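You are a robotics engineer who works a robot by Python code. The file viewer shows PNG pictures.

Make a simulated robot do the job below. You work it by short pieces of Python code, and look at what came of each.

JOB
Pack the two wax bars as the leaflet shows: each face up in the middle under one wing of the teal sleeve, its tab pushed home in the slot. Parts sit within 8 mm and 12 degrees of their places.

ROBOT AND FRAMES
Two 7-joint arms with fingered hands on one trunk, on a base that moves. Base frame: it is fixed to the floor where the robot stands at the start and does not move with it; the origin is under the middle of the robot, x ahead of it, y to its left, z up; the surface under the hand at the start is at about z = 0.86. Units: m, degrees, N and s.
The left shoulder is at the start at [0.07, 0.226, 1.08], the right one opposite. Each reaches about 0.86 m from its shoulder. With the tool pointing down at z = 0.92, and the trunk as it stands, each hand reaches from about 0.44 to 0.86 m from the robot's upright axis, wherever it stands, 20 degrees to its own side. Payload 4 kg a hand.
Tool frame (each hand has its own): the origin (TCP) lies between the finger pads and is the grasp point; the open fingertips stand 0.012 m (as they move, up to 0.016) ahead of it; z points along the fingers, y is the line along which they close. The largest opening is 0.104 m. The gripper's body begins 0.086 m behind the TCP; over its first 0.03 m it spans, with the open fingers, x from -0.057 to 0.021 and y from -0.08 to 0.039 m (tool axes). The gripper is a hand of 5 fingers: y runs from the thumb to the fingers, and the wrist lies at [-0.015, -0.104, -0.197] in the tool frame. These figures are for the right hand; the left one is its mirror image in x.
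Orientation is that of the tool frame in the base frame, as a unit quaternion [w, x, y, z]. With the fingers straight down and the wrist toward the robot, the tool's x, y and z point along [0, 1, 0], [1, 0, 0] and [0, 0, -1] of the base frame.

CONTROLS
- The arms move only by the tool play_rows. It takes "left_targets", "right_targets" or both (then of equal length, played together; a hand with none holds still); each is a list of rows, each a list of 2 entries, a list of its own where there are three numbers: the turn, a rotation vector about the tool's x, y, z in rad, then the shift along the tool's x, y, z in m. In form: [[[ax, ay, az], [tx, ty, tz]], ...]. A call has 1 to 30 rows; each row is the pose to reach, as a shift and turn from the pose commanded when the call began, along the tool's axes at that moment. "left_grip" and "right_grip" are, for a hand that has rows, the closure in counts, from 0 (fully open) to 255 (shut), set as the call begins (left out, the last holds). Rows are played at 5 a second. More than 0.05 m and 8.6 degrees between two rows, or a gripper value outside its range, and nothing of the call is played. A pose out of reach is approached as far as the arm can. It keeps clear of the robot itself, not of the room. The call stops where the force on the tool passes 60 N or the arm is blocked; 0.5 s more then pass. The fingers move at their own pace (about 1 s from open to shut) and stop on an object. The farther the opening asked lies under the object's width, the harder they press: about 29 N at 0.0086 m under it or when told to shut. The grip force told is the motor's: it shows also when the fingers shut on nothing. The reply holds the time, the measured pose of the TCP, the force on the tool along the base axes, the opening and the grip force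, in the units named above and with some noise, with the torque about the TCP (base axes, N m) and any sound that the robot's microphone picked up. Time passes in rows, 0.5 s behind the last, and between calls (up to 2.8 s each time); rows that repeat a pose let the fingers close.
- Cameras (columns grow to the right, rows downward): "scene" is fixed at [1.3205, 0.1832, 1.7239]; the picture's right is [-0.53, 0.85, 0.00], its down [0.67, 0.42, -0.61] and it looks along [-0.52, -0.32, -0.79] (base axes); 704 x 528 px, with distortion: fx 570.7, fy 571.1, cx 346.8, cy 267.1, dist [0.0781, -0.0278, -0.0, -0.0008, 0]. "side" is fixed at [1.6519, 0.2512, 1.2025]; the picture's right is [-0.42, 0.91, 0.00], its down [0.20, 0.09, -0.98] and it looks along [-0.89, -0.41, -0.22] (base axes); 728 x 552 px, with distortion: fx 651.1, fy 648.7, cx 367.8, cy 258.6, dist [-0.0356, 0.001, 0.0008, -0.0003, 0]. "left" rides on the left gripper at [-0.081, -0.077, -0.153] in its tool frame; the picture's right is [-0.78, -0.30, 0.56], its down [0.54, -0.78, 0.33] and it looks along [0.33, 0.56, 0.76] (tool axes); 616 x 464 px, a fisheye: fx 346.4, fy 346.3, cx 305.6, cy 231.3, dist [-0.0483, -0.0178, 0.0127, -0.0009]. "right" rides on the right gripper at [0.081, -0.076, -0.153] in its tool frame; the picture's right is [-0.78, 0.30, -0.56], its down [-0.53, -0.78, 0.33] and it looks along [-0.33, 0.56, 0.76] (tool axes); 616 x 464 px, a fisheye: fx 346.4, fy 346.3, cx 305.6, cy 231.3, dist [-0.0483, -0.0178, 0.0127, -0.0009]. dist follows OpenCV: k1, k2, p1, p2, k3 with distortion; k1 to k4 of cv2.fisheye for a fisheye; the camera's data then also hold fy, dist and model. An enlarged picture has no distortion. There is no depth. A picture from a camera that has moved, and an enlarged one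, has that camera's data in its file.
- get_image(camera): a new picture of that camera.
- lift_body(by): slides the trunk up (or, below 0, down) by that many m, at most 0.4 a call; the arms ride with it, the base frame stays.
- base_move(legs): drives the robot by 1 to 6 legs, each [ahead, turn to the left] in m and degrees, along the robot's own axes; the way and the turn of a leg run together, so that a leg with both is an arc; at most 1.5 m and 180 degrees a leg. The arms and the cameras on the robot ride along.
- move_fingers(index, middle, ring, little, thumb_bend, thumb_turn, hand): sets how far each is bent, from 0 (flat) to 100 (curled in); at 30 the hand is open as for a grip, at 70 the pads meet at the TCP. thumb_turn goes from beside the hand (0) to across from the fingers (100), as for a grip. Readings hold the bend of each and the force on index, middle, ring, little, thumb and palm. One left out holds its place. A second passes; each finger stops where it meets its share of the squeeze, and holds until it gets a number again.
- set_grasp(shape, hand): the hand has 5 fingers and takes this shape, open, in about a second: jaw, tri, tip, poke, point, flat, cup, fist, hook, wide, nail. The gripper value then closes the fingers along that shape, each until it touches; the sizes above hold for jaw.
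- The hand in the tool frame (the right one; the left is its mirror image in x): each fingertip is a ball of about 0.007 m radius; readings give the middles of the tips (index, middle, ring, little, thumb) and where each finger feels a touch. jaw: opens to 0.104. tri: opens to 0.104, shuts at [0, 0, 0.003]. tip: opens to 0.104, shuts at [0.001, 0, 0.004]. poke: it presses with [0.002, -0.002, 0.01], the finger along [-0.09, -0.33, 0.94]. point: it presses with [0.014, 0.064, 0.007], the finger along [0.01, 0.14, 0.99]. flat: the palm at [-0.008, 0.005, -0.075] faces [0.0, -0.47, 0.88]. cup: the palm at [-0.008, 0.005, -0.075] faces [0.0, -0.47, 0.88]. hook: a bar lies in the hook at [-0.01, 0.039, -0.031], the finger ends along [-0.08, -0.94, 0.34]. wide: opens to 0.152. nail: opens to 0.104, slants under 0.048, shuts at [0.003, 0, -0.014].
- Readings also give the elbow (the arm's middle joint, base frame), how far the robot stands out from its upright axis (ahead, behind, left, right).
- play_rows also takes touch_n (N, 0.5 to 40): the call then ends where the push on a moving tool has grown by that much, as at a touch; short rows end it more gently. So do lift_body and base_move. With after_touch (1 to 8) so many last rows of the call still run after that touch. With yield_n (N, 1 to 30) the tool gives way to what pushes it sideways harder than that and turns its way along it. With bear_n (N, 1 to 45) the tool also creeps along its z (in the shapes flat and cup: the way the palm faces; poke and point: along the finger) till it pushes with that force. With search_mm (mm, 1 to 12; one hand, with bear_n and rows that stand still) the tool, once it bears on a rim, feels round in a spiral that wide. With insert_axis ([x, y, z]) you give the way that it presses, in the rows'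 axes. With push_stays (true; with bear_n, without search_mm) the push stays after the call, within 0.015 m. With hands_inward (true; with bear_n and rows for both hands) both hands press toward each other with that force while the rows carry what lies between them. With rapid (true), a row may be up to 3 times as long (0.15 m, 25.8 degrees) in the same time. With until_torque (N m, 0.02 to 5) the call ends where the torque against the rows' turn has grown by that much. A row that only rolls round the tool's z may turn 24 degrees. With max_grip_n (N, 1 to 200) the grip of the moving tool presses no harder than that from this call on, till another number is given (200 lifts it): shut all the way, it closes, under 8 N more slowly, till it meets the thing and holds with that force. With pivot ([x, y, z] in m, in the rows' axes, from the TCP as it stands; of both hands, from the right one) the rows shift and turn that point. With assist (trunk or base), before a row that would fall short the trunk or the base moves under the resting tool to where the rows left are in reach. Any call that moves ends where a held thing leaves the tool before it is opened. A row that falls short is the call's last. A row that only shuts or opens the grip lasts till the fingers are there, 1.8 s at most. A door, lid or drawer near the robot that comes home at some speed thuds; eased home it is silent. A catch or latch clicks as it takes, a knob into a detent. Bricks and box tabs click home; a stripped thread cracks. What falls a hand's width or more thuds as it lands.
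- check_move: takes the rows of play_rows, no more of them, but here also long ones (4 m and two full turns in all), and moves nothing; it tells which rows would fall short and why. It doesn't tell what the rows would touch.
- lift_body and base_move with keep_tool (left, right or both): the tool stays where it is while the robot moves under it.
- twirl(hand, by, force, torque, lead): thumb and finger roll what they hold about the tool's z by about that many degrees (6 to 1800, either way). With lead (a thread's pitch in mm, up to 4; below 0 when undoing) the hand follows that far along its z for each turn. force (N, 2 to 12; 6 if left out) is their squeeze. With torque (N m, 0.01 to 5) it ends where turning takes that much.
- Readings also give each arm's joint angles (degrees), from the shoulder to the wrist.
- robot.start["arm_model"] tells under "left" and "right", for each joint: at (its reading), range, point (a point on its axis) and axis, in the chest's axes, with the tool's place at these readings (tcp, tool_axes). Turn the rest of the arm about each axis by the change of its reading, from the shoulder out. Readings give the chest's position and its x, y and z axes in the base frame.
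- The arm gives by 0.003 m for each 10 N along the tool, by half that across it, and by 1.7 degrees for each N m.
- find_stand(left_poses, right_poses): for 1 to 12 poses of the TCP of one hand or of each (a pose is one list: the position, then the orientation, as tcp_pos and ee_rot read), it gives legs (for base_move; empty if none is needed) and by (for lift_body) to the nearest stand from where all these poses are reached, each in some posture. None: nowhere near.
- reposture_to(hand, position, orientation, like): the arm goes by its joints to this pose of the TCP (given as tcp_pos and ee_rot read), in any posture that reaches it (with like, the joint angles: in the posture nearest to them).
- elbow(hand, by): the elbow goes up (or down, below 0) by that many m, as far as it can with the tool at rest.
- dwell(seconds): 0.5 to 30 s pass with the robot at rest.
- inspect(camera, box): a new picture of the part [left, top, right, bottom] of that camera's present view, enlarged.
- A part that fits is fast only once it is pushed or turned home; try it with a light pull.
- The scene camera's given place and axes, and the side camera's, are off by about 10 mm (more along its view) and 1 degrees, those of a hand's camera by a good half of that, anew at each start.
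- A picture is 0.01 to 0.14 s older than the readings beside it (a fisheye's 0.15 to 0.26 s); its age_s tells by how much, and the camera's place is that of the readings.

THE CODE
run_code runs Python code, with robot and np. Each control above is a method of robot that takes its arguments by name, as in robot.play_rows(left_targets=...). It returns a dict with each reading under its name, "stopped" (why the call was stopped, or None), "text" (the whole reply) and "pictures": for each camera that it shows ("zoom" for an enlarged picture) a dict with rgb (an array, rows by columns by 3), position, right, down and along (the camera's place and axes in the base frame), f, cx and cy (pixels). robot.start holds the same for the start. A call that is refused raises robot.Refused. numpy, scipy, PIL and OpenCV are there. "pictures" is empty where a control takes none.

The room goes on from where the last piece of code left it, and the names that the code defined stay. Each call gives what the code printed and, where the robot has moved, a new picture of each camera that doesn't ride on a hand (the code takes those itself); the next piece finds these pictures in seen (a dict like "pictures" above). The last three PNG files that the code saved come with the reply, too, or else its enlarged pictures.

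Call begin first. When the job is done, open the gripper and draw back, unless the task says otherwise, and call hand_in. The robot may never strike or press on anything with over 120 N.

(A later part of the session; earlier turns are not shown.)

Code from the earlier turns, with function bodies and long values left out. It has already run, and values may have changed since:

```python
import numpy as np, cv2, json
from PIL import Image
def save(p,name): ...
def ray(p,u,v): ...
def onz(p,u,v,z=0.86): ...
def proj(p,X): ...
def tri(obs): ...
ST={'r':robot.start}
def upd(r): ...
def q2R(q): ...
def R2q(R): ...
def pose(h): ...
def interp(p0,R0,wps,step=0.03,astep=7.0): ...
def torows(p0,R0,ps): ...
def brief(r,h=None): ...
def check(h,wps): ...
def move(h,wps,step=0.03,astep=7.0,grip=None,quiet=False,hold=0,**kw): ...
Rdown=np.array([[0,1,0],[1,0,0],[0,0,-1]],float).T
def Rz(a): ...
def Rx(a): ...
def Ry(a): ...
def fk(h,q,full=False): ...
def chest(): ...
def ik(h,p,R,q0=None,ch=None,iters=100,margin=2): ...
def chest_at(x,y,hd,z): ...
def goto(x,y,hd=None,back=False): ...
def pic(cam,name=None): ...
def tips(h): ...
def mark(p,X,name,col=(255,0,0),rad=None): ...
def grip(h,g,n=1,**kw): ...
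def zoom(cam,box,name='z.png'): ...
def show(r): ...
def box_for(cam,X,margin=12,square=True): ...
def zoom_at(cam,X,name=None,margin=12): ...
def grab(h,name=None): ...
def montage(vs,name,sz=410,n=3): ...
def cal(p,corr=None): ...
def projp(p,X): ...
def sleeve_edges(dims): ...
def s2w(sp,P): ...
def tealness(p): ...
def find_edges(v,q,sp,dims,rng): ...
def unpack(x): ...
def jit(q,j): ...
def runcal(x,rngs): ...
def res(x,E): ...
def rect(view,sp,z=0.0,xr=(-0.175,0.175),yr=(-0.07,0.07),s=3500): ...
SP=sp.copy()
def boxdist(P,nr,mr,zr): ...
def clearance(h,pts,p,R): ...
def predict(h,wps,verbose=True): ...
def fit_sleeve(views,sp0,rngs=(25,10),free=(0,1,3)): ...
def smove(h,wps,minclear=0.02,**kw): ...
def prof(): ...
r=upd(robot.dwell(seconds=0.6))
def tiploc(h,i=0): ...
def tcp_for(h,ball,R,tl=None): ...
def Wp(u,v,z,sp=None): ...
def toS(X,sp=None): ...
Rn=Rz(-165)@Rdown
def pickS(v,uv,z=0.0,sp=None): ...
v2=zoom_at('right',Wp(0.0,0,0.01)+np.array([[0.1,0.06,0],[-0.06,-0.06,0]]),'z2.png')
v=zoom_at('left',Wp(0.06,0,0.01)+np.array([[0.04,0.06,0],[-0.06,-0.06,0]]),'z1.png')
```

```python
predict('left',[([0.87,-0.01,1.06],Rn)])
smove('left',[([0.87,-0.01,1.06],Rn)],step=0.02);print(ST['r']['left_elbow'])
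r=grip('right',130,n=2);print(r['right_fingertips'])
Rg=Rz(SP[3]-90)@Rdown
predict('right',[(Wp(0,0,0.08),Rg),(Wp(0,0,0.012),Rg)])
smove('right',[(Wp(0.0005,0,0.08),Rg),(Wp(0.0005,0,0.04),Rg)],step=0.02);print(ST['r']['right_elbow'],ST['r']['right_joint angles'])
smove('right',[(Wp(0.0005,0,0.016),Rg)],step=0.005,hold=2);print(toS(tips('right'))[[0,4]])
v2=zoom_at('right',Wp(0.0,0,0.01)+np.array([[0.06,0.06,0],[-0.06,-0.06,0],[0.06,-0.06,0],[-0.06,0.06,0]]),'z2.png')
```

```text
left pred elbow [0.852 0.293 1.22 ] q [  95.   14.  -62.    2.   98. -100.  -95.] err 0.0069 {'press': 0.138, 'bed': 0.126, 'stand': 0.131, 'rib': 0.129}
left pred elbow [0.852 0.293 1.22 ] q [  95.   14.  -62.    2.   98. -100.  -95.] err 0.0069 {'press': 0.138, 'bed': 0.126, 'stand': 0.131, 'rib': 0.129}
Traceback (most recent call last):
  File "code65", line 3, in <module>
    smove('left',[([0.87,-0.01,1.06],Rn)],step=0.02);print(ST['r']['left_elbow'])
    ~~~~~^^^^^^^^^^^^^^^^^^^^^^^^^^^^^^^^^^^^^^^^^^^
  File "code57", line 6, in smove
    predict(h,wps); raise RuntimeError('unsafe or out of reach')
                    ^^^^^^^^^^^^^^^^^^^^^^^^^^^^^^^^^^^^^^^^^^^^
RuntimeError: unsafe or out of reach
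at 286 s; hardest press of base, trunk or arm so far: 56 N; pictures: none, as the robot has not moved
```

```python
predict('left',[([0.86,0.015,1.04],Rn)])
smove('left',[([0.86,0.015,1.04],Rn)],step=0.02);print(ST['r']['left_elbow'])
r=grip('right',130,n=2);print(r['right_fingertips'])
Rg=Rz(SP[3]-90)@Rdown
predict('right',[(Wp(0,0,0.08),Rg),(Wp(0,0,0.012),Rg)])
smove('right',[(Wp(0.0005,0,0.08),Rg),(Wp(0.0005,0,0.04),Rg)],step=0.02);print(ST['r']['right_elbow'],ST['r']['right_joint angles'])
smove('right',[(Wp(0.0005,0,0.016),Rg)],step=0.005,hold=2);print(toS(tips('right'))[[0,4]])
v2=zoom_at('right',Wp(0.0,0,0.01)+np.array([[0.06,0.06,0],[-0.06,-0.06,0],[0.06,-0.06,0],[-0.06,0.06,0]]),'z2.png')
```

```text
left pred elbow [0.901 0.326 1.18 ] q [ 84.  30. -60.  38. 102. -96. -78.] err 0.0000 {'press': 0.115, 'bed': 0.123, 'stand': 0.137, 'rib': 0.131}
t=289.5 stopped=None
 left pos [0.861, 0.017, 1.0382] q [0.001, 0.793, -0.61, 0.0] F [-1.1, 0.8, -0.3] w 0.0 gf 0.1 ff [0.0, 0.0, 0.1, 0.0, 0.0, 0.1]
 left joints allow a turn about the tool's z of: [10.0, -210.0] | hardest press of base, trunk or arm so far: 56 N | stops so far: 1
[0.9031, 0.3298, 1.1786]
[[0.0006, 0.0327, 0.0042], [-0.0092, -0.0037, -0.0475], [-0.025, -0.0067, -0.055], [-0.0368, -0.0089, -0.0616], [-0.0004, -0.0336, 0.003]]
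right pred elbow [0.39  0.197 1.115] q [ 75.  -9. -90.  54.  39. -76.  84.] err 0.0000 {'press': 0.411, 'bed': 0.213, 'stand': 0.12, 'rib': 0.088}
t=294.6 stopped=None
 right pos [0.6995, -0.0002, 0.9012] q [-0.005, 1.0, -0.004, 0.002] F [-0.1, -0.2, -0.3] w 0.0506 gf 0.0 ff [0.0, 0.0, 0.0, 0.0, 0.0, 0.0]
 right joints allow a turn about the tool's z of: [20.0, -100.0] | hardest press of base, trunk or arm so far: 56 N | stops so far: 1
[0.3878, 0.1957, 1.1193] [75.4, -8.8, -88.4, 54.7, 39.6, -77.7, 82.6]
t=296.3 stopped=None
 right pos [0.6981, 0.0003, 0.877] q [0.003, 1.0, -0.003, 0.001] F [-0.6, 0.5, 0.1] w 0.0506 gf 0.1 ff [0.0, 0.1, 0.0, 0.0, 0.1, 0.0]
 right joints allow a turn about the tool's z of: [20.0, -100.0] | hardest press of base, trunk or arm so far: 56 N | stops so far: 1
[[ 0.0014 -0.0329  0.0106]
 [ 0.0002  0.0334  0.0114]]
at 296 s; hardest press of base, trunk or arm so far: 56 N; pictures: scene, side, z2.png
```

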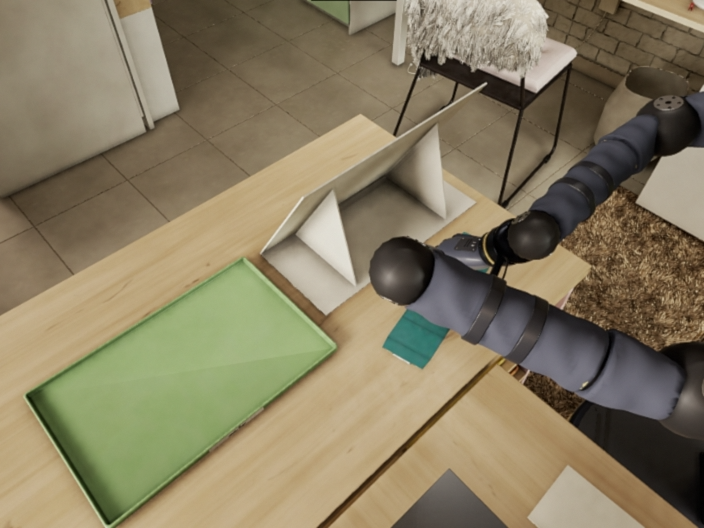

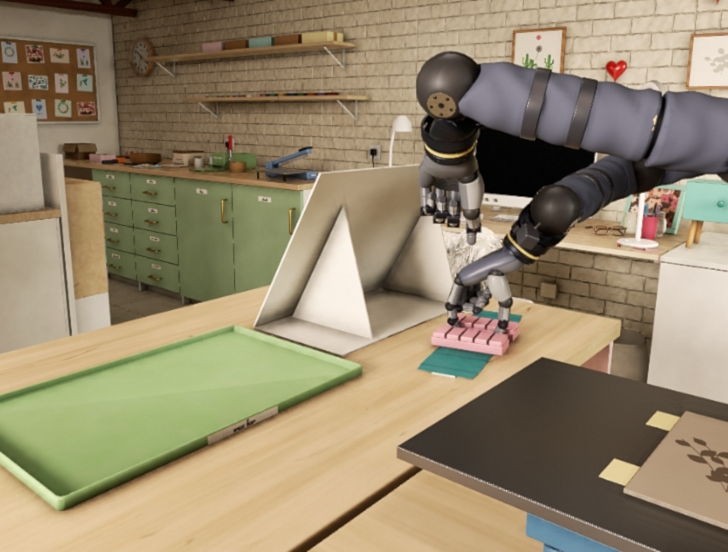

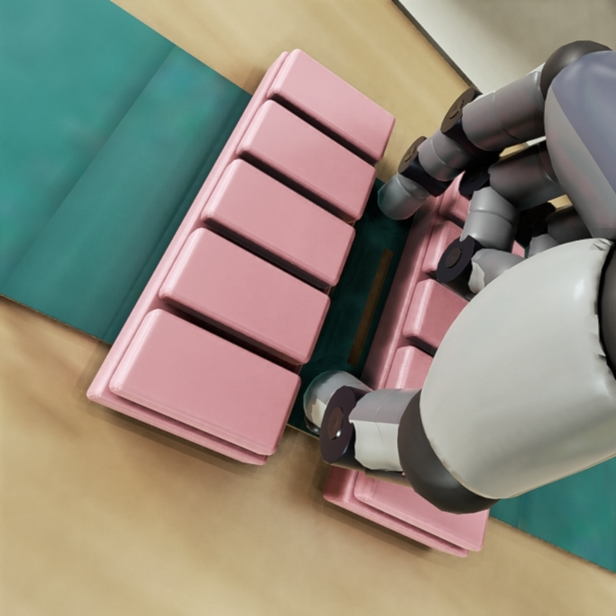

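```python
def rel(h,d,n=1,hold=0,**kw):
    p,R=pose(h); d=np.array(d,float)
    rows=[[[0,0,0],(R.T@d*(i+1)/n).tolist()] for i in range(n)]; rows+=[rows[-1]]*hold
    return upd(robot.play_rows(**{h+'_targets':rows},**kw))
def press_until(h,F,idx=(0,),d=(0,0,-1),step=0.001,maxn=12):
    for i in range(maxn):
        r=rel(h,np.array(d)*step)
        f=sum(r[h+'_finger forces'][k] for k in idx)
        if f>=F or r['stopped'] or np.linalg.norm(r[h+'_contact_force'])>F+6: break
    print('press',i+1,r[h+'_tcp_pos'],r[h+'_finger forces'],r[h+'_contact_force'],r['stopped']);return r
r=press_until('right',5,(0,4)); print(toS(tips('right'))[[0,4]])
p,R=pose('right')
if min(r['right_finger forces'][0],r['right_finger forces'][4])>1.0:
    r=smove('right',[([0.62,0.06,p[2]],Rz(13)@R)],step=0.005,astep=1.5)
    v2=zoom_at('right',pose('right')[0]+np.array([[0.06,0.06,0],[-0.06,-0.06,0],[0.06,-0.06,0],[-0.06,0.06,0]]),'z2.png')
```

```text
press 6 [0.6985, 0.0026, 0.8732] [0.8, 0.0, 0.0, 0.0, 4.4, 0.1] [-0.3, -1.1, 5.8] None
[[-0.0001 -0.031   0.0069]
 [ 0.0013  0.0361  0.0088]]
at 300 s; hardest press of base, trunk or arm so far: 56 N; pictures: scene, side
```

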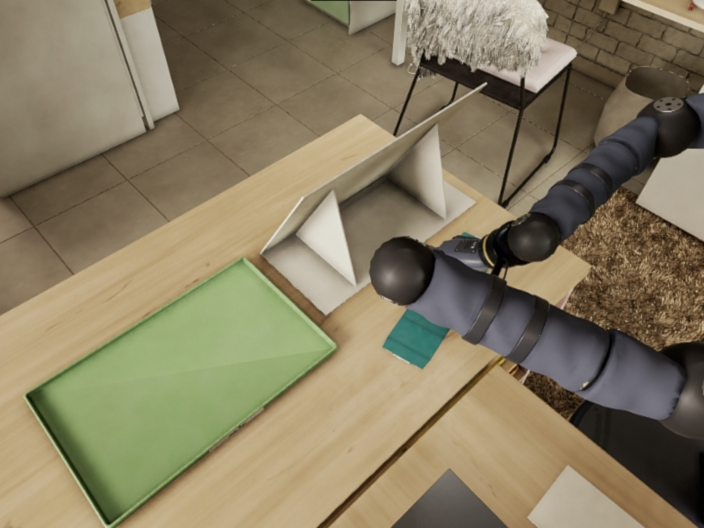

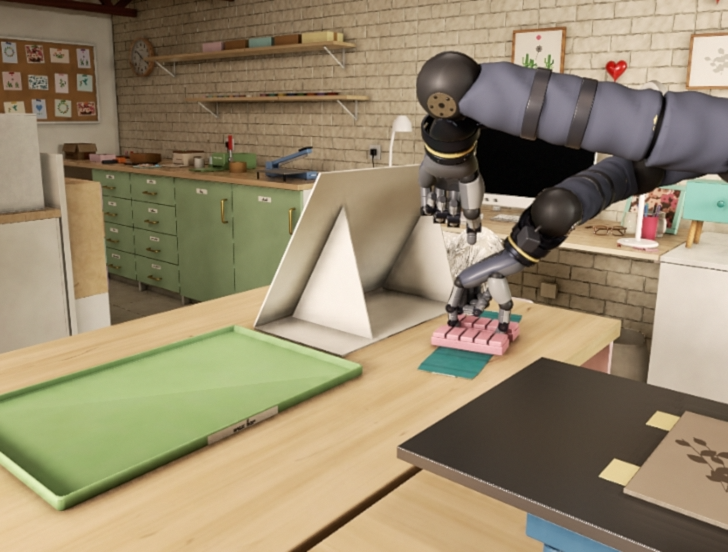

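```python
r=upd(robot.play_rows(right_targets=[[[0.016,0,0],[0,0,0]]]*3));brief(r,'right')
r=upd(robot.play_rows(right_targets=[[[0,0,0],[0,0,0]]]*4,bear_n=5));brief(r,'right');print(r['left_tcp_pos'])
p,R=pose('right')
if min(r['right_finger forces'][0],r['right_finger forces'][4])>1.0:
    r=smove('right',[([0.665,0.03,p[2]],Rz(5)@R)],step=0.004,astep=1.5,bear_n=5)
    v2=zoom_at('right',pose('right')[0]+np.array([[0.06,0.06,0],[-0.06,-0.06,0],[0.06,-0.06,0],[-0.06,0.06,0]]),'z2.png')
```

```text
t=300.5 stopped=None
 right pos [0.6977, 0.0026, 0.8735] q [-0.003, 1.0, -0.004, -0.002] F [-1.1, 0.3, 3.9] w 0.0513 gf 0.1 ff [3.9, 0.0, 0.0, 0.0, 0.1, 0.1]
 right joints allow a turn about the tool's z of: [20.0, -100.0] | hardest press of base, trunk or arm so far: 56 N | stops so far: 1
t=301.7 stopped=None
 right pos [0.6972, 0.0017, 0.8751] q [-0.002, 1.0, -0.004, -0.003] F [-1.0, 0.8, 5.8] w 0.0504 gf 0.1 ff [5.6, 0.0, 0.0, 0.0, 0.1, 0.0]
 right joints allow a turn about the tool's z of: [20.0, -100.0] | hardest press of base, trunk or arm so far: 56 N | stops so far: 1
[0.8615, 0.0173, 1.0386]
at 302 s; hardest press of base, trunk or arm so far: 56 N; pictures: scene, side
```

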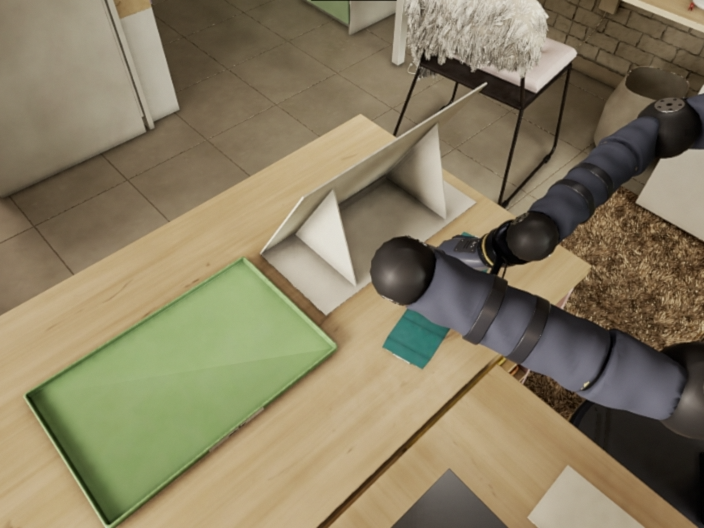

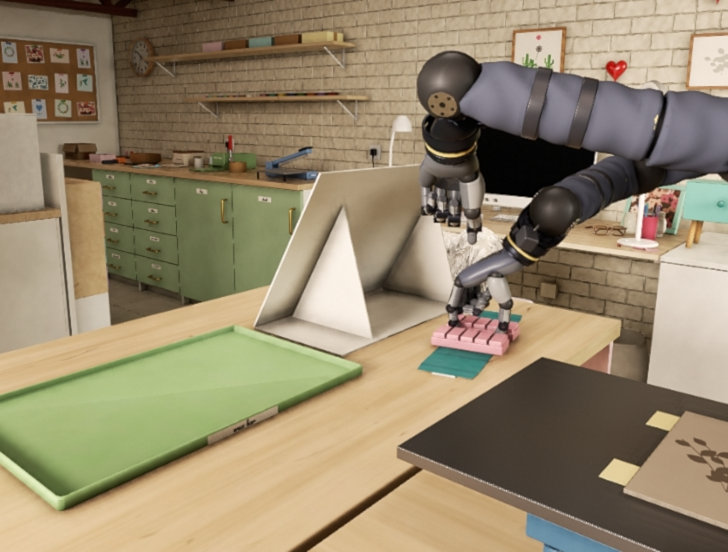

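```python
for i in range(6):
    ff=ST['r']['right_finger forces']; d=ff[0]-ff[4]
    if min(ff[0],ff[4])>1.6: break
    r=upd(robot.play_rows(right_targets=[[[-0.005*np.sign(d),0,0],[0,0,0]]]*3,bear_n=6));print(r['right_tcp_pos'],r['right_finger forces'],r['right_contact_force'],toS(tips('right'))[[0,4]].ravel())
v2=zoom_at('right',pose('right')[0]+np.array([[0.06,0.06,0],[-0.06,-0.06,0],[0.06,-0.06,0],[-0.06,0.06,0]]),'z2.png')
```

```text
[0.6974, 0.0018, 0.8746] [6.0, 0.0, 0.0, 0.0, 0.0, 0.0] [0.9, 0.5, 6.2] [-0.0001 -0.0307  0.0085  0.0012  0.0359  0.0096]
[0.6984, 0.0021, 0.8726] [2.8, 0.0, 0.1, 0.0, 3.6, 0.1] [0.0, 1.1, 7.3] [ 0.0013 -0.0306  0.0058  0.0021  0.0362  0.0075]
at 304 s; hardest press of base, trunk or arm so far: 56 N; pictures: scene, side, z2.png
```

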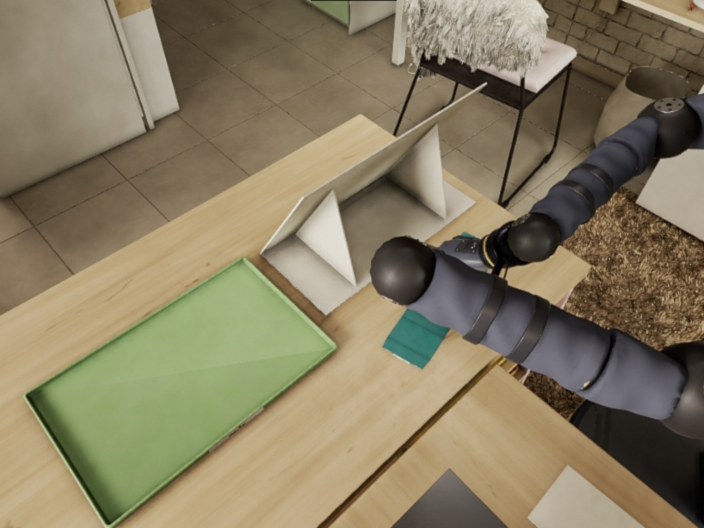

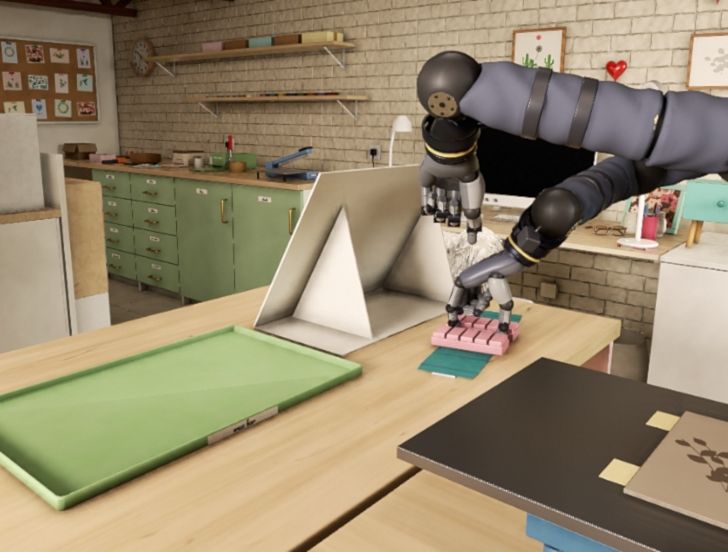

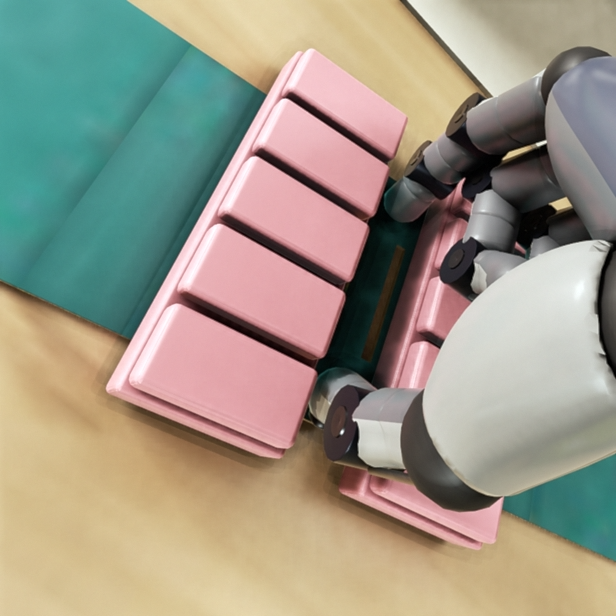

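```python
def slide(h,dxy,dyaw,step=0.004,astep=1.2,**kw):
    p,R=pose(h); ps=interp(p,R,[(p+np.array([dxy[0],dxy[1],0]),Rz(dyaw)@R)],step,astep)
    assert len(ps)<=30
    r=upd(robot.play_rows(**{h+'_targets':torows(p,R,ps)},**kw)); brief(r,h); return r
r=slide('right',(-0.04,0.035),5,bear_n=6)
def SLBat(sp): return s2w(sp,np.array([[-.165,-.055,0],[-.165,.055,0],[.165,-.055,0],[.165,.055,0]]))
g=SP+np.array([-0.04,0.035,0,5])
va=zoom_at('side',SLBat(g),'z1.png');vb=zoom_at('right',SLBat(g),'z2.png')
SP=fit_sleeve([va,vb],g)
```

```text
t=306.8 stopped=None
 right pos [0.6583, 0.0356, 0.8746] q [0.006, 0.999, 0.04, 0.002] F [-0.3, -2.3, 5.9] w 0.0503 gf 0.0 ff [6.4, 0.1, 0.0, 0.1, 0.1, 0.0]
 right joints allow a turn about the tool's z of: [50.0, -120.0] | hardest press of base, trunk or arm so far: 56 N | stops so far: 1
Traceback (most recent call last):
  File "code70", line 10, in <module>
    SP=fit_sleeve([va,vb],g)
  File "code56", line 11, in fit_sleeve
    o=least_squares(f,sp[free],loss='soft_l1',x_scale='jac');sp[free]=o.x
  File "code56", line 10, in f
    return np.concatenate([((projp(q,W[[a[0] for a in e]])-np.array([a[1] for a in e]))*np.array([a[2] for a in e])).sum(1) for q,e in zip(Q,E) if e])
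           ~~~~~~~~~~~~~~^^^^^^^^^^^^^^^^^^^^^^^^^^^^^^^^^^^^^^^^^^^^^^^^^^^^^^^^^^^^^^^^^^^^^^^^^^^^^^^^^^^^^^^^^^^^^^^^^^^^^^^^^^^^^^^^^^^^^^^^^^^^^
ValueError: need at least one array to concatenate
at 307 s; hardest press of base, trunk or arm so far: 56 N; pictures: scene, side, z1.png, z2.png
```

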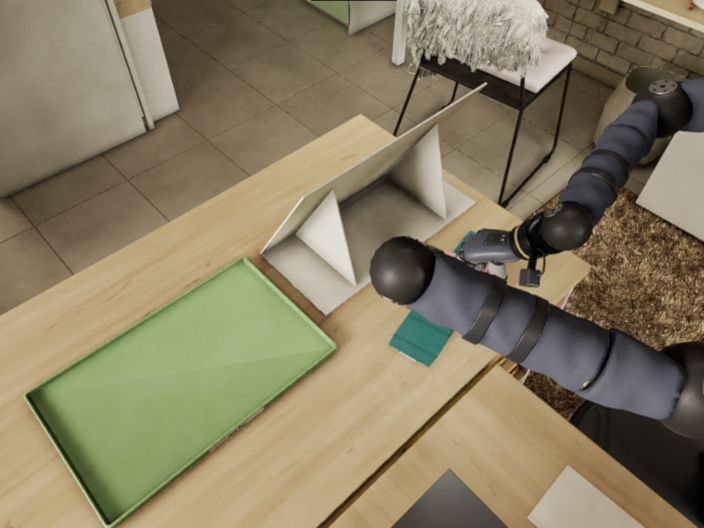

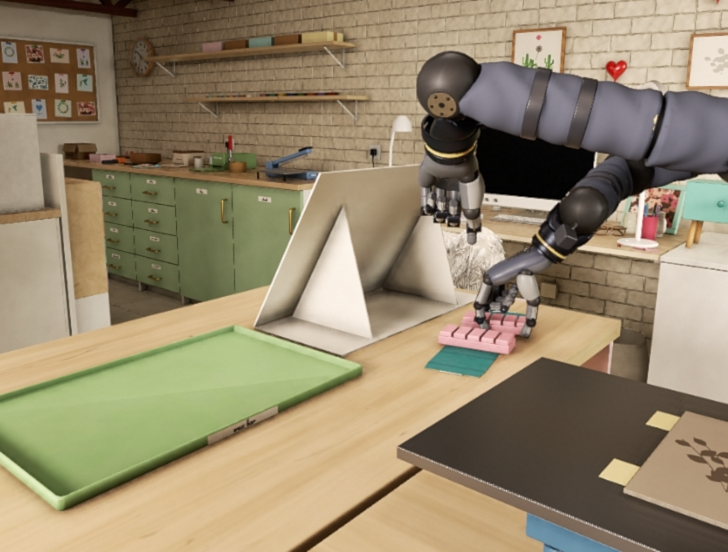

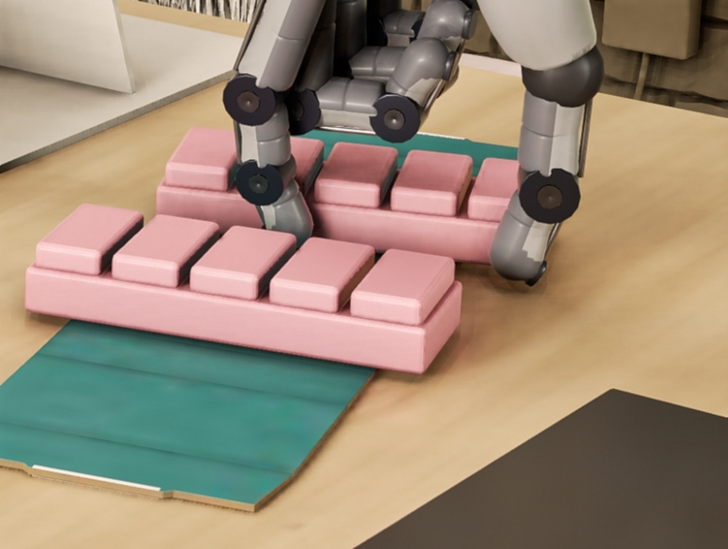

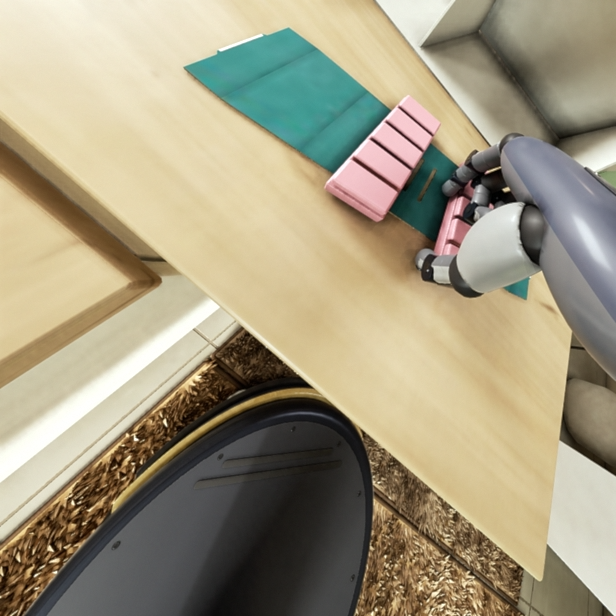

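```python
print(ST['r']['right_touch'],ST['r']['right_fingertips'])
r=rel('right',(0,0,0.05),n=8)
smove('right',[([0.60,0.06,0.99],Rz(-55)@Rdown)],step=0.02)
g=SP+np.array([-0.01,0.008,0,0])
va=zoom_at('side',SLBat(g),'z1.png');vb=zoom_at('right',SLBat(g),'z2.png')
SP=fit_sleeve([va,vb],g,rngs=(40,20,10))
Image.fromarray(rect(vb,SP)).save('m.png')
```

```text
[[0.0031, 0.0329, 0.0115], None, None, None, None] [[-0.0005, 0.031, 0.0041], [-0.0092, -0.0037, -0.0475], [-0.025, -0.0067, -0.055], [-0.0364, -0.008, -0.0625], [0.0003, -0.0336, 0.0037]]
t=310.4 stopped=None
 right pos [0.6014, 0.0614, 0.989] q [0.0, 0.954, 0.301, 0.003] F [-0.7, -0.1, -0.4] w 0.0507 gf 0.1 ff [0.0, 0.0, 0.0, 0.1, 0.1, 0.1]
 right joints allow a turn about the tool's z of: [130.0, -140.0] | hardest press of base, trunk or arm so far: 56 N | stops so far: 1
['side', 'right'] [53, 65] rms 1.54 [ 0.6884  0.0088  0.8624 -0.9812]
at 310 s; hardest press of base, trunk or arm so far: 56 N; pictures: scene, side, z1.png, z2.png, m.png
```

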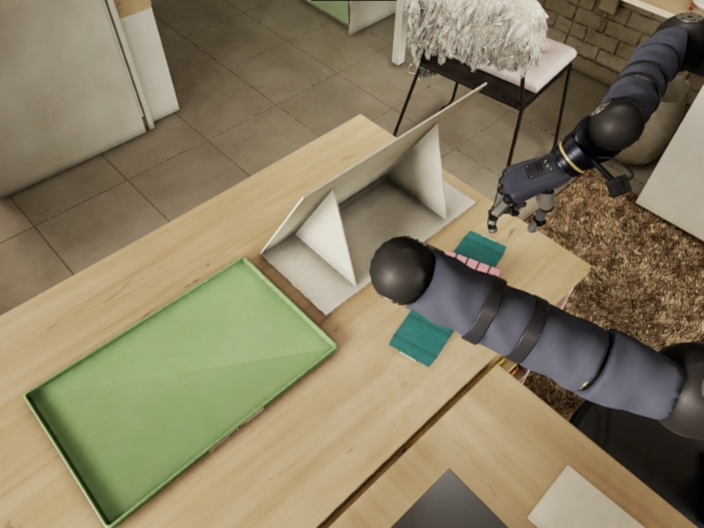

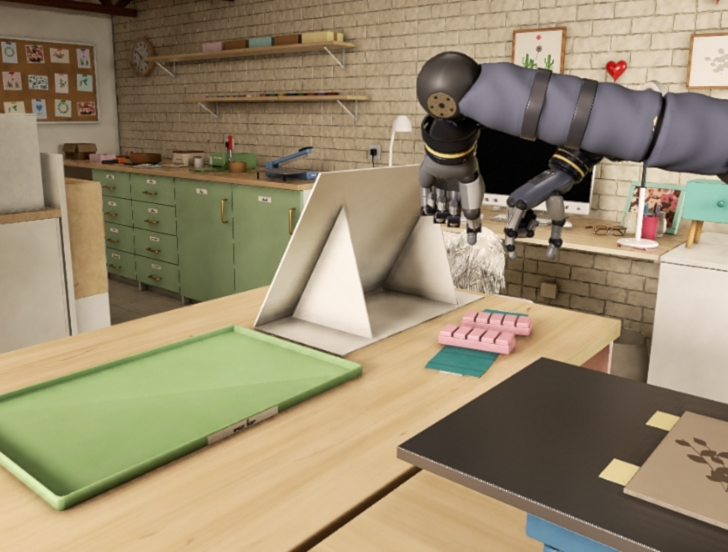

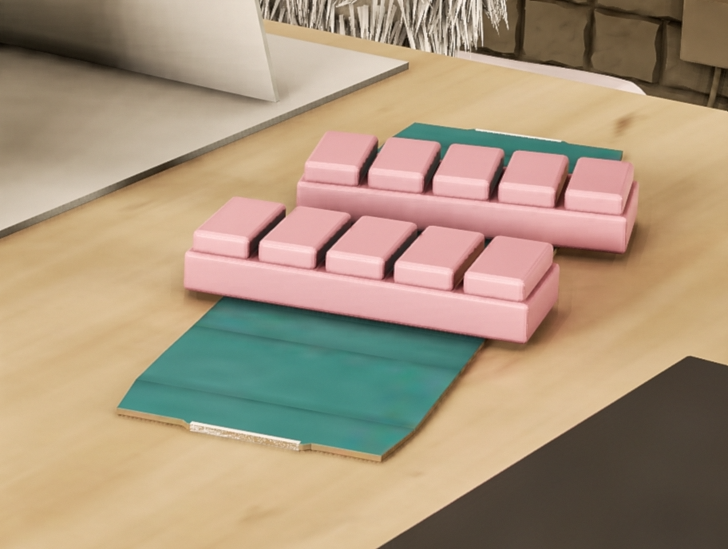

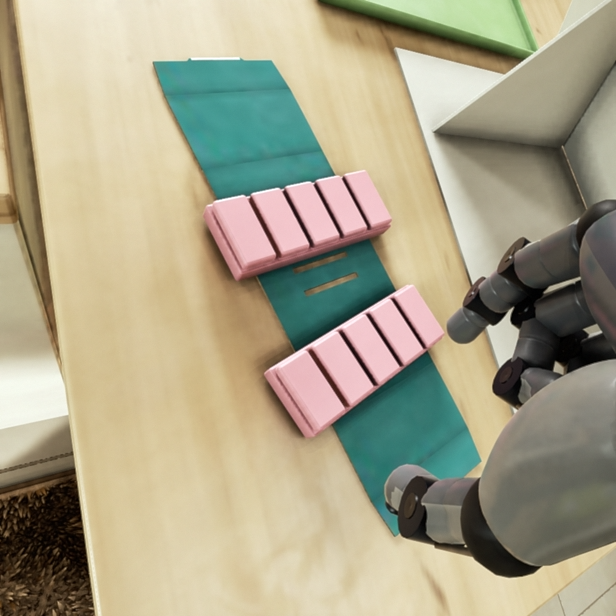

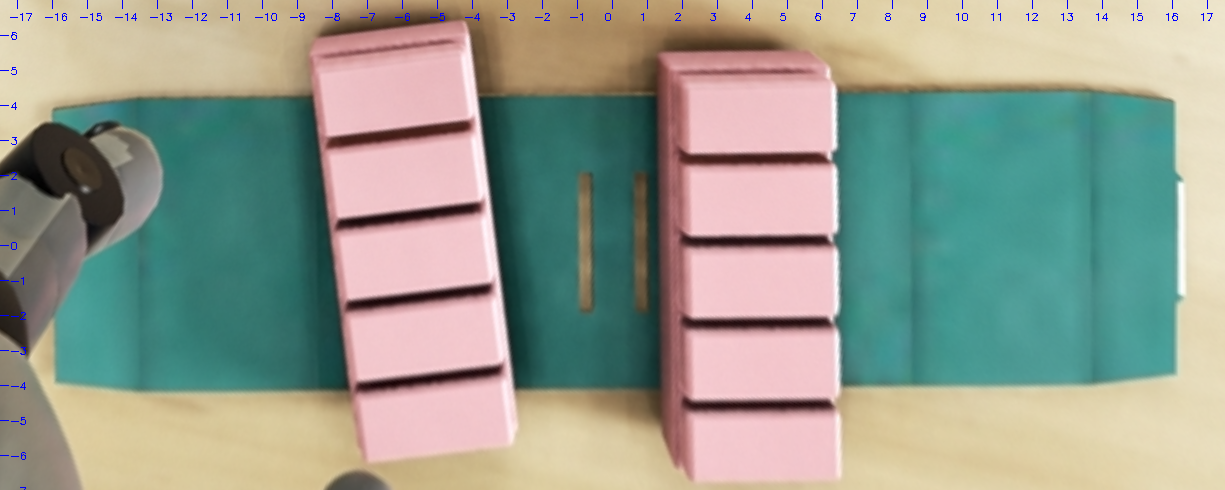

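```python
SP=fit_sleeve([vb],SP,rngs=(10,6))
a=pickS(vb,(263,375));b=pickS(vb,(309,438));print(a,b)
top=[pickS(vb,uv,0.0205) for uv in [(276,364),(318,428),(445,334),(411,284)]];print(np.array(top))
d=(top[0]+top[1]-top[2]-top[3])/2;ang=np.degrees(np.arctan2(-d[0],d[1]));cen=np.mean(top,0);print(cen,ang)
upd(robot.set_grasp(shape='tri',hand='right'));grip('right',95,n=2)
Rb2=Rz(SP[3]+ang)@Rdown
smove('right',[(Wp(cen[0],cen[1],0.07),Rb2)],step=0.02,astep=6,quiet=True)
smove('right',[(Wp(cen[0],cen[1],0.0155),Rb2)],step=0.008,hold=2);print(toS(tips('right'))[[0,1,4]])
v2=zoom_at('right',pose('right')[0]+np.array([[0.06,0.06,0],[-0.06,-0.06,0],[0.06,-0.06,0],[-0.06,0.06,0]]),'z2.png')
```

```text
['right'] [66] rms 0.66 [ 0.6894  0.0099  0.8624 -0.5377]
[-0.0437  0.064   0.    ] [-0.0868  0.0571  0.    ]
[[-0.0429  0.0619  0.0205]
 [-0.083   0.0574  0.0205]
 [-0.0723 -0.0468  0.0205]
 [-0.0322 -0.0411  0.0205]]
[-0.0576  0.0079  0.0205] 5.901314052941238
t=317.4 stopped=None
 right pos [0.6306, 0.0178, 0.8776] q [-0.001, 0.675, 0.738, -0.003] F [-0.4, -0.4, -0.7] w 0.0651 gf 0.1 ff [0.1, 0.0, 0.0, 0.0, 0.0, 0.1]
 right joints allow a turn about the tool's z of: [150.0, -30.0] | hardest press of base, trunk or arm so far: 56 N | stops so far: 1
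[[-0.0194  0.0204  0.0103]
 [-0.0182  0.0016  0.0109]
 [-0.0998  0.0035  0.0129]]
at 317 s; hardest press of base, trunk or arm so far: 56 N; pictures: scene, side, z2.png
```

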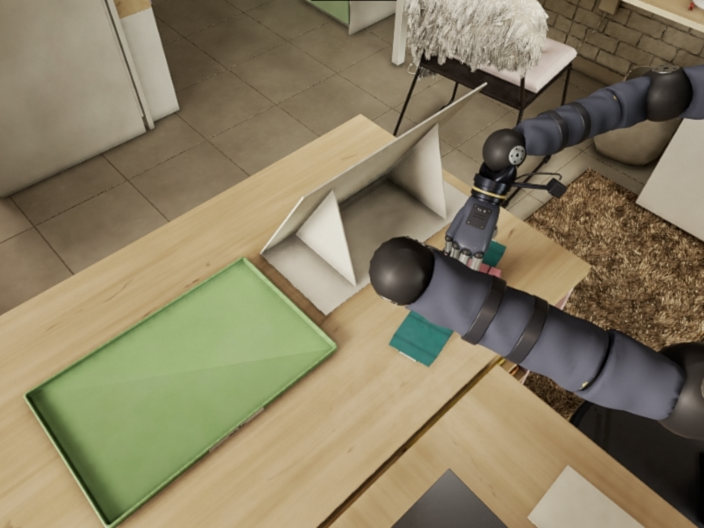

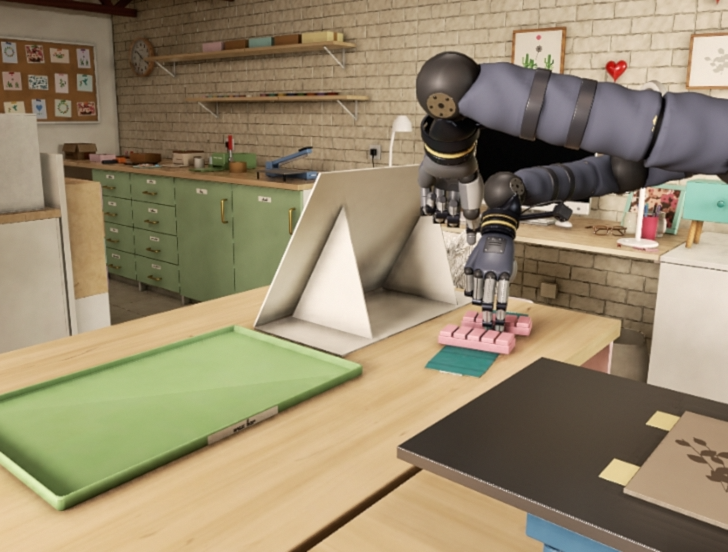

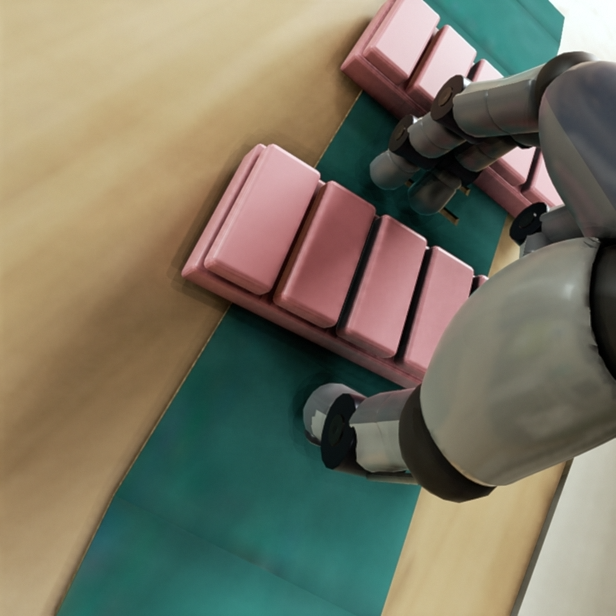

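```python
r=rel('right',(0.001,0,-0.001))
r=grip('right',255,n=3,max_grip_n=8);brief(r,'right');T=toS(tips('right'));print(T[[0,1,4]])
bc=(T[0]+T[1])/4+T[4]/2; p,R=pose('right'); pS=toS(p)[0]
tgt=pS+np.array([-0.0405-bc[0],0.0-cen[1],0])
Rs=Rz(SP[3])@Rdown
move('right',[(p+[0,0,0.003],R),(Wp(*tgt)+[0,0,0.003],Rs),(Wp(*tgt)+[0,0,0.0005],Rs)],step=0.003,astep=1.5,hold=2)
r=grip('right',138,n=2);brief(r,'right')
r=rel('right',(0,0,0.06),n=10)
smove('right',[([0.60,0.06,0.99],Rz(-55)@Rdown)],step=0.02,quiet=True)
vb=zoom_at('right',SLBat(SP),None)
SP=fit_sleeve([vb],SP,rngs=(20,10))
Image.fromarray(rect(vb,SP)).save('m.png')
r=upd(robot.set_grasp(shape='wide',hand='right'));r=grip('right',0,n=2,max_grip_n=20);print(r['right_fingertips'])
```

```text
t=319.7 stopped=None
 right pos [0.6311, 0.0163, 0.8789] q [-0.001, 0.675, 0.738, -0.003] F [0.2, 0.3, 0.8] w 0.0391 gf 7.5 ff [3.5, 4.0, 0.1, 0.0, 7.6, 0.0]
 right joints allow a turn about the tool's z of: [150.0, -30.0] | hardest press of base, trunk or arm so far: 56 N | stops so far: 1
[[-0.0329  0.0175  0.0127]
 [-0.0324  0.0007  0.0126]
 [-0.0874  0.0029  0.0133]]
t=322.4 stopped=None
 right pos [0.6506, 0.0103, 0.8768] q [-0.001, 0.709, 0.705, 0.0] F [-0.1, -0.8, -0.2] w 0.039 gf 7.6 ff [3.4, 3.9, 0.0, 0.1, 7.5, 0.1]
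 right joints allow a turn about the tool's z of: [130.0, -30.0] | hardest press of base, trunk or arm so far: 56 N | stops so far: 1
t=323.6 stopped=None
 right pos [0.6506, 0.0103, 0.8773] q [0.0, 0.709, 0.705, 0.001] F [-0.4, 0.2, 0.6] w 0.0469 gf 0.1 ff [0.1, 0.3, 0.0, 0.0, 0.1, 0.0]
 right joints allow a turn about the tool's z of: [130.0, -30.0] | hardest press of base, trunk or arm so far: 56 N | stops so far: 1
['right'] [69] rms 0.30 [ 0.6871  0.0065  0.8624 -0.9526]
[[0.0058, 0.0819, -0.0144], [-0.0107, 0.0825, -0.0131], [-0.0271, 0.084, -0.0169], [-0.0456, 0.0781, -0.0385], [0.0002, -0.0828, -0.0147]]
at 330 s; hardest press of base, trunk or arm so far: 56 N; pictures: scene, side, m.png
```

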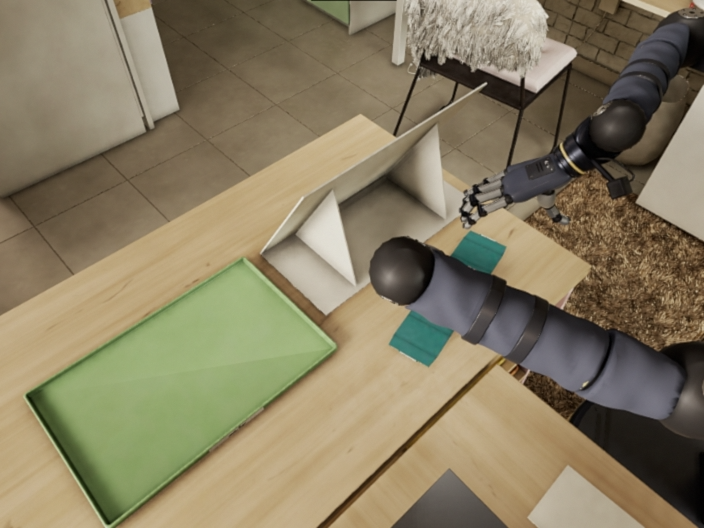

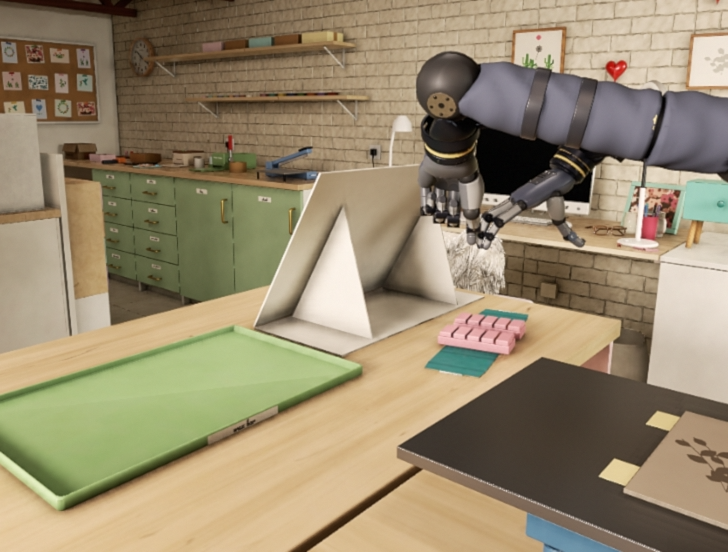

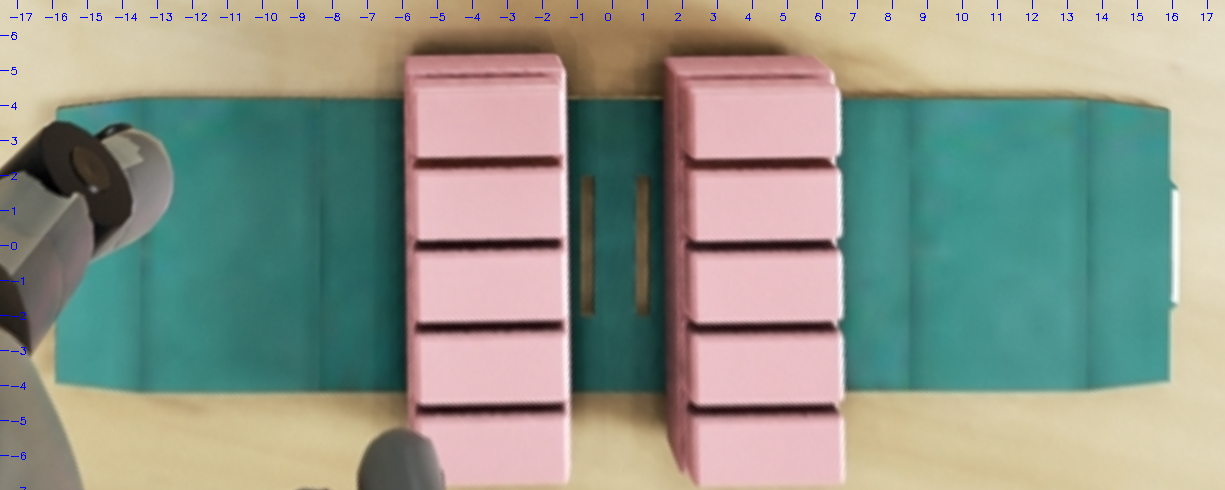

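```python
smove('right',[([0.56,0.08,0.99],Rz(-80)@Rdown)],step=0.02,quiet=True)
def profile(h,name,cam='side',yr=(-0.11,0.11),zr=(-0.11,0.02),s=4500,x0=0.0):
    p,R=pose(h); C=np.array([[x0,y,z] for y in yr for z in zr])@R.T+p
    v=zoom_at(cam,C,None,2); q=cal(v)
    ys=np.arange(yr[1],yr[0],-1/s);zs=np.arange(zr[0],zr[1],1/s)
    G=np.stack(np.meshgrid(ys,zs),-1).reshape(-1,2);X=np.c_[np.full(len(G),x0),G]@R.T+p
    uv=projp(q,X).reshape(len(zs),len(ys),2).astype(np.float32)
    im=cv2.remap(np.asarray(v['rgb']).astype(np.uint8),uv[...,0],uv[...,1],cv2.INTER_LINEAR)
    for y in np.arange(np.ceil(yr[0]*100),yr[1]*100):
        for z in np.arange(np.ceil(zr[0]*100),zr[1]*100): cv2.circle(im,(int((yr[1]-y/100)*s),int((z/100-zr[0])*s)),1,(255,0,0),-1)
        cv2.putText(im,'%d'%y,(int((yr[1]-y/100)*s)-6,12),0,0.4,(0,0,255),1)
    for z in np.arange(np.ceil(zr[0]*100),zr[1]*100): cv2.putText(im,'%d'%z,(2,int((z/100-zr[0])*s)+4),0,0.4,(0,0,255),1)
    Image.fromarray(im).save(name)
profile('right','z1.png')
r=upd(robot.set_grasp(shape='point',hand='right'));r=upd(robot.dwell(seconds=0.5));print(r['right_fingertips']);profile('right','z2.png',x0=0.012)
r=upd(robot.move_fingers(index=0,hand='right'));r=upd(robot.dwell(seconds=1.0));print(r['right_fingertips'],r['right_bend']);profile('right','z3.png',x0=0.012,yr=(-0.08,0.13))
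```

```text
[[0.0138, 0.0624, -0.0005], [-0.01, -0.0071, -0.057], [-0.0248, -0.0086, -0.0618], [-0.0374, -0.0098, -0.0674], [0.0175, 0.0309, -0.0272]]
[[0.0121, 0.0956, -0.0239], [-0.01, -0.0071, -0.057], [-0.0248, -0.0086, -0.0618], [-0.0374, -0.0098, -0.0674], [0.0175, 0.0309, -0.0272]] [0.0, 100.0, 100.0, 100.0, 99.0, 87.0]
at 335 s; hardest press of base, trunk or arm so far: 56 N; pictures: scene, side, z1.png, z2.png, z3.png
```

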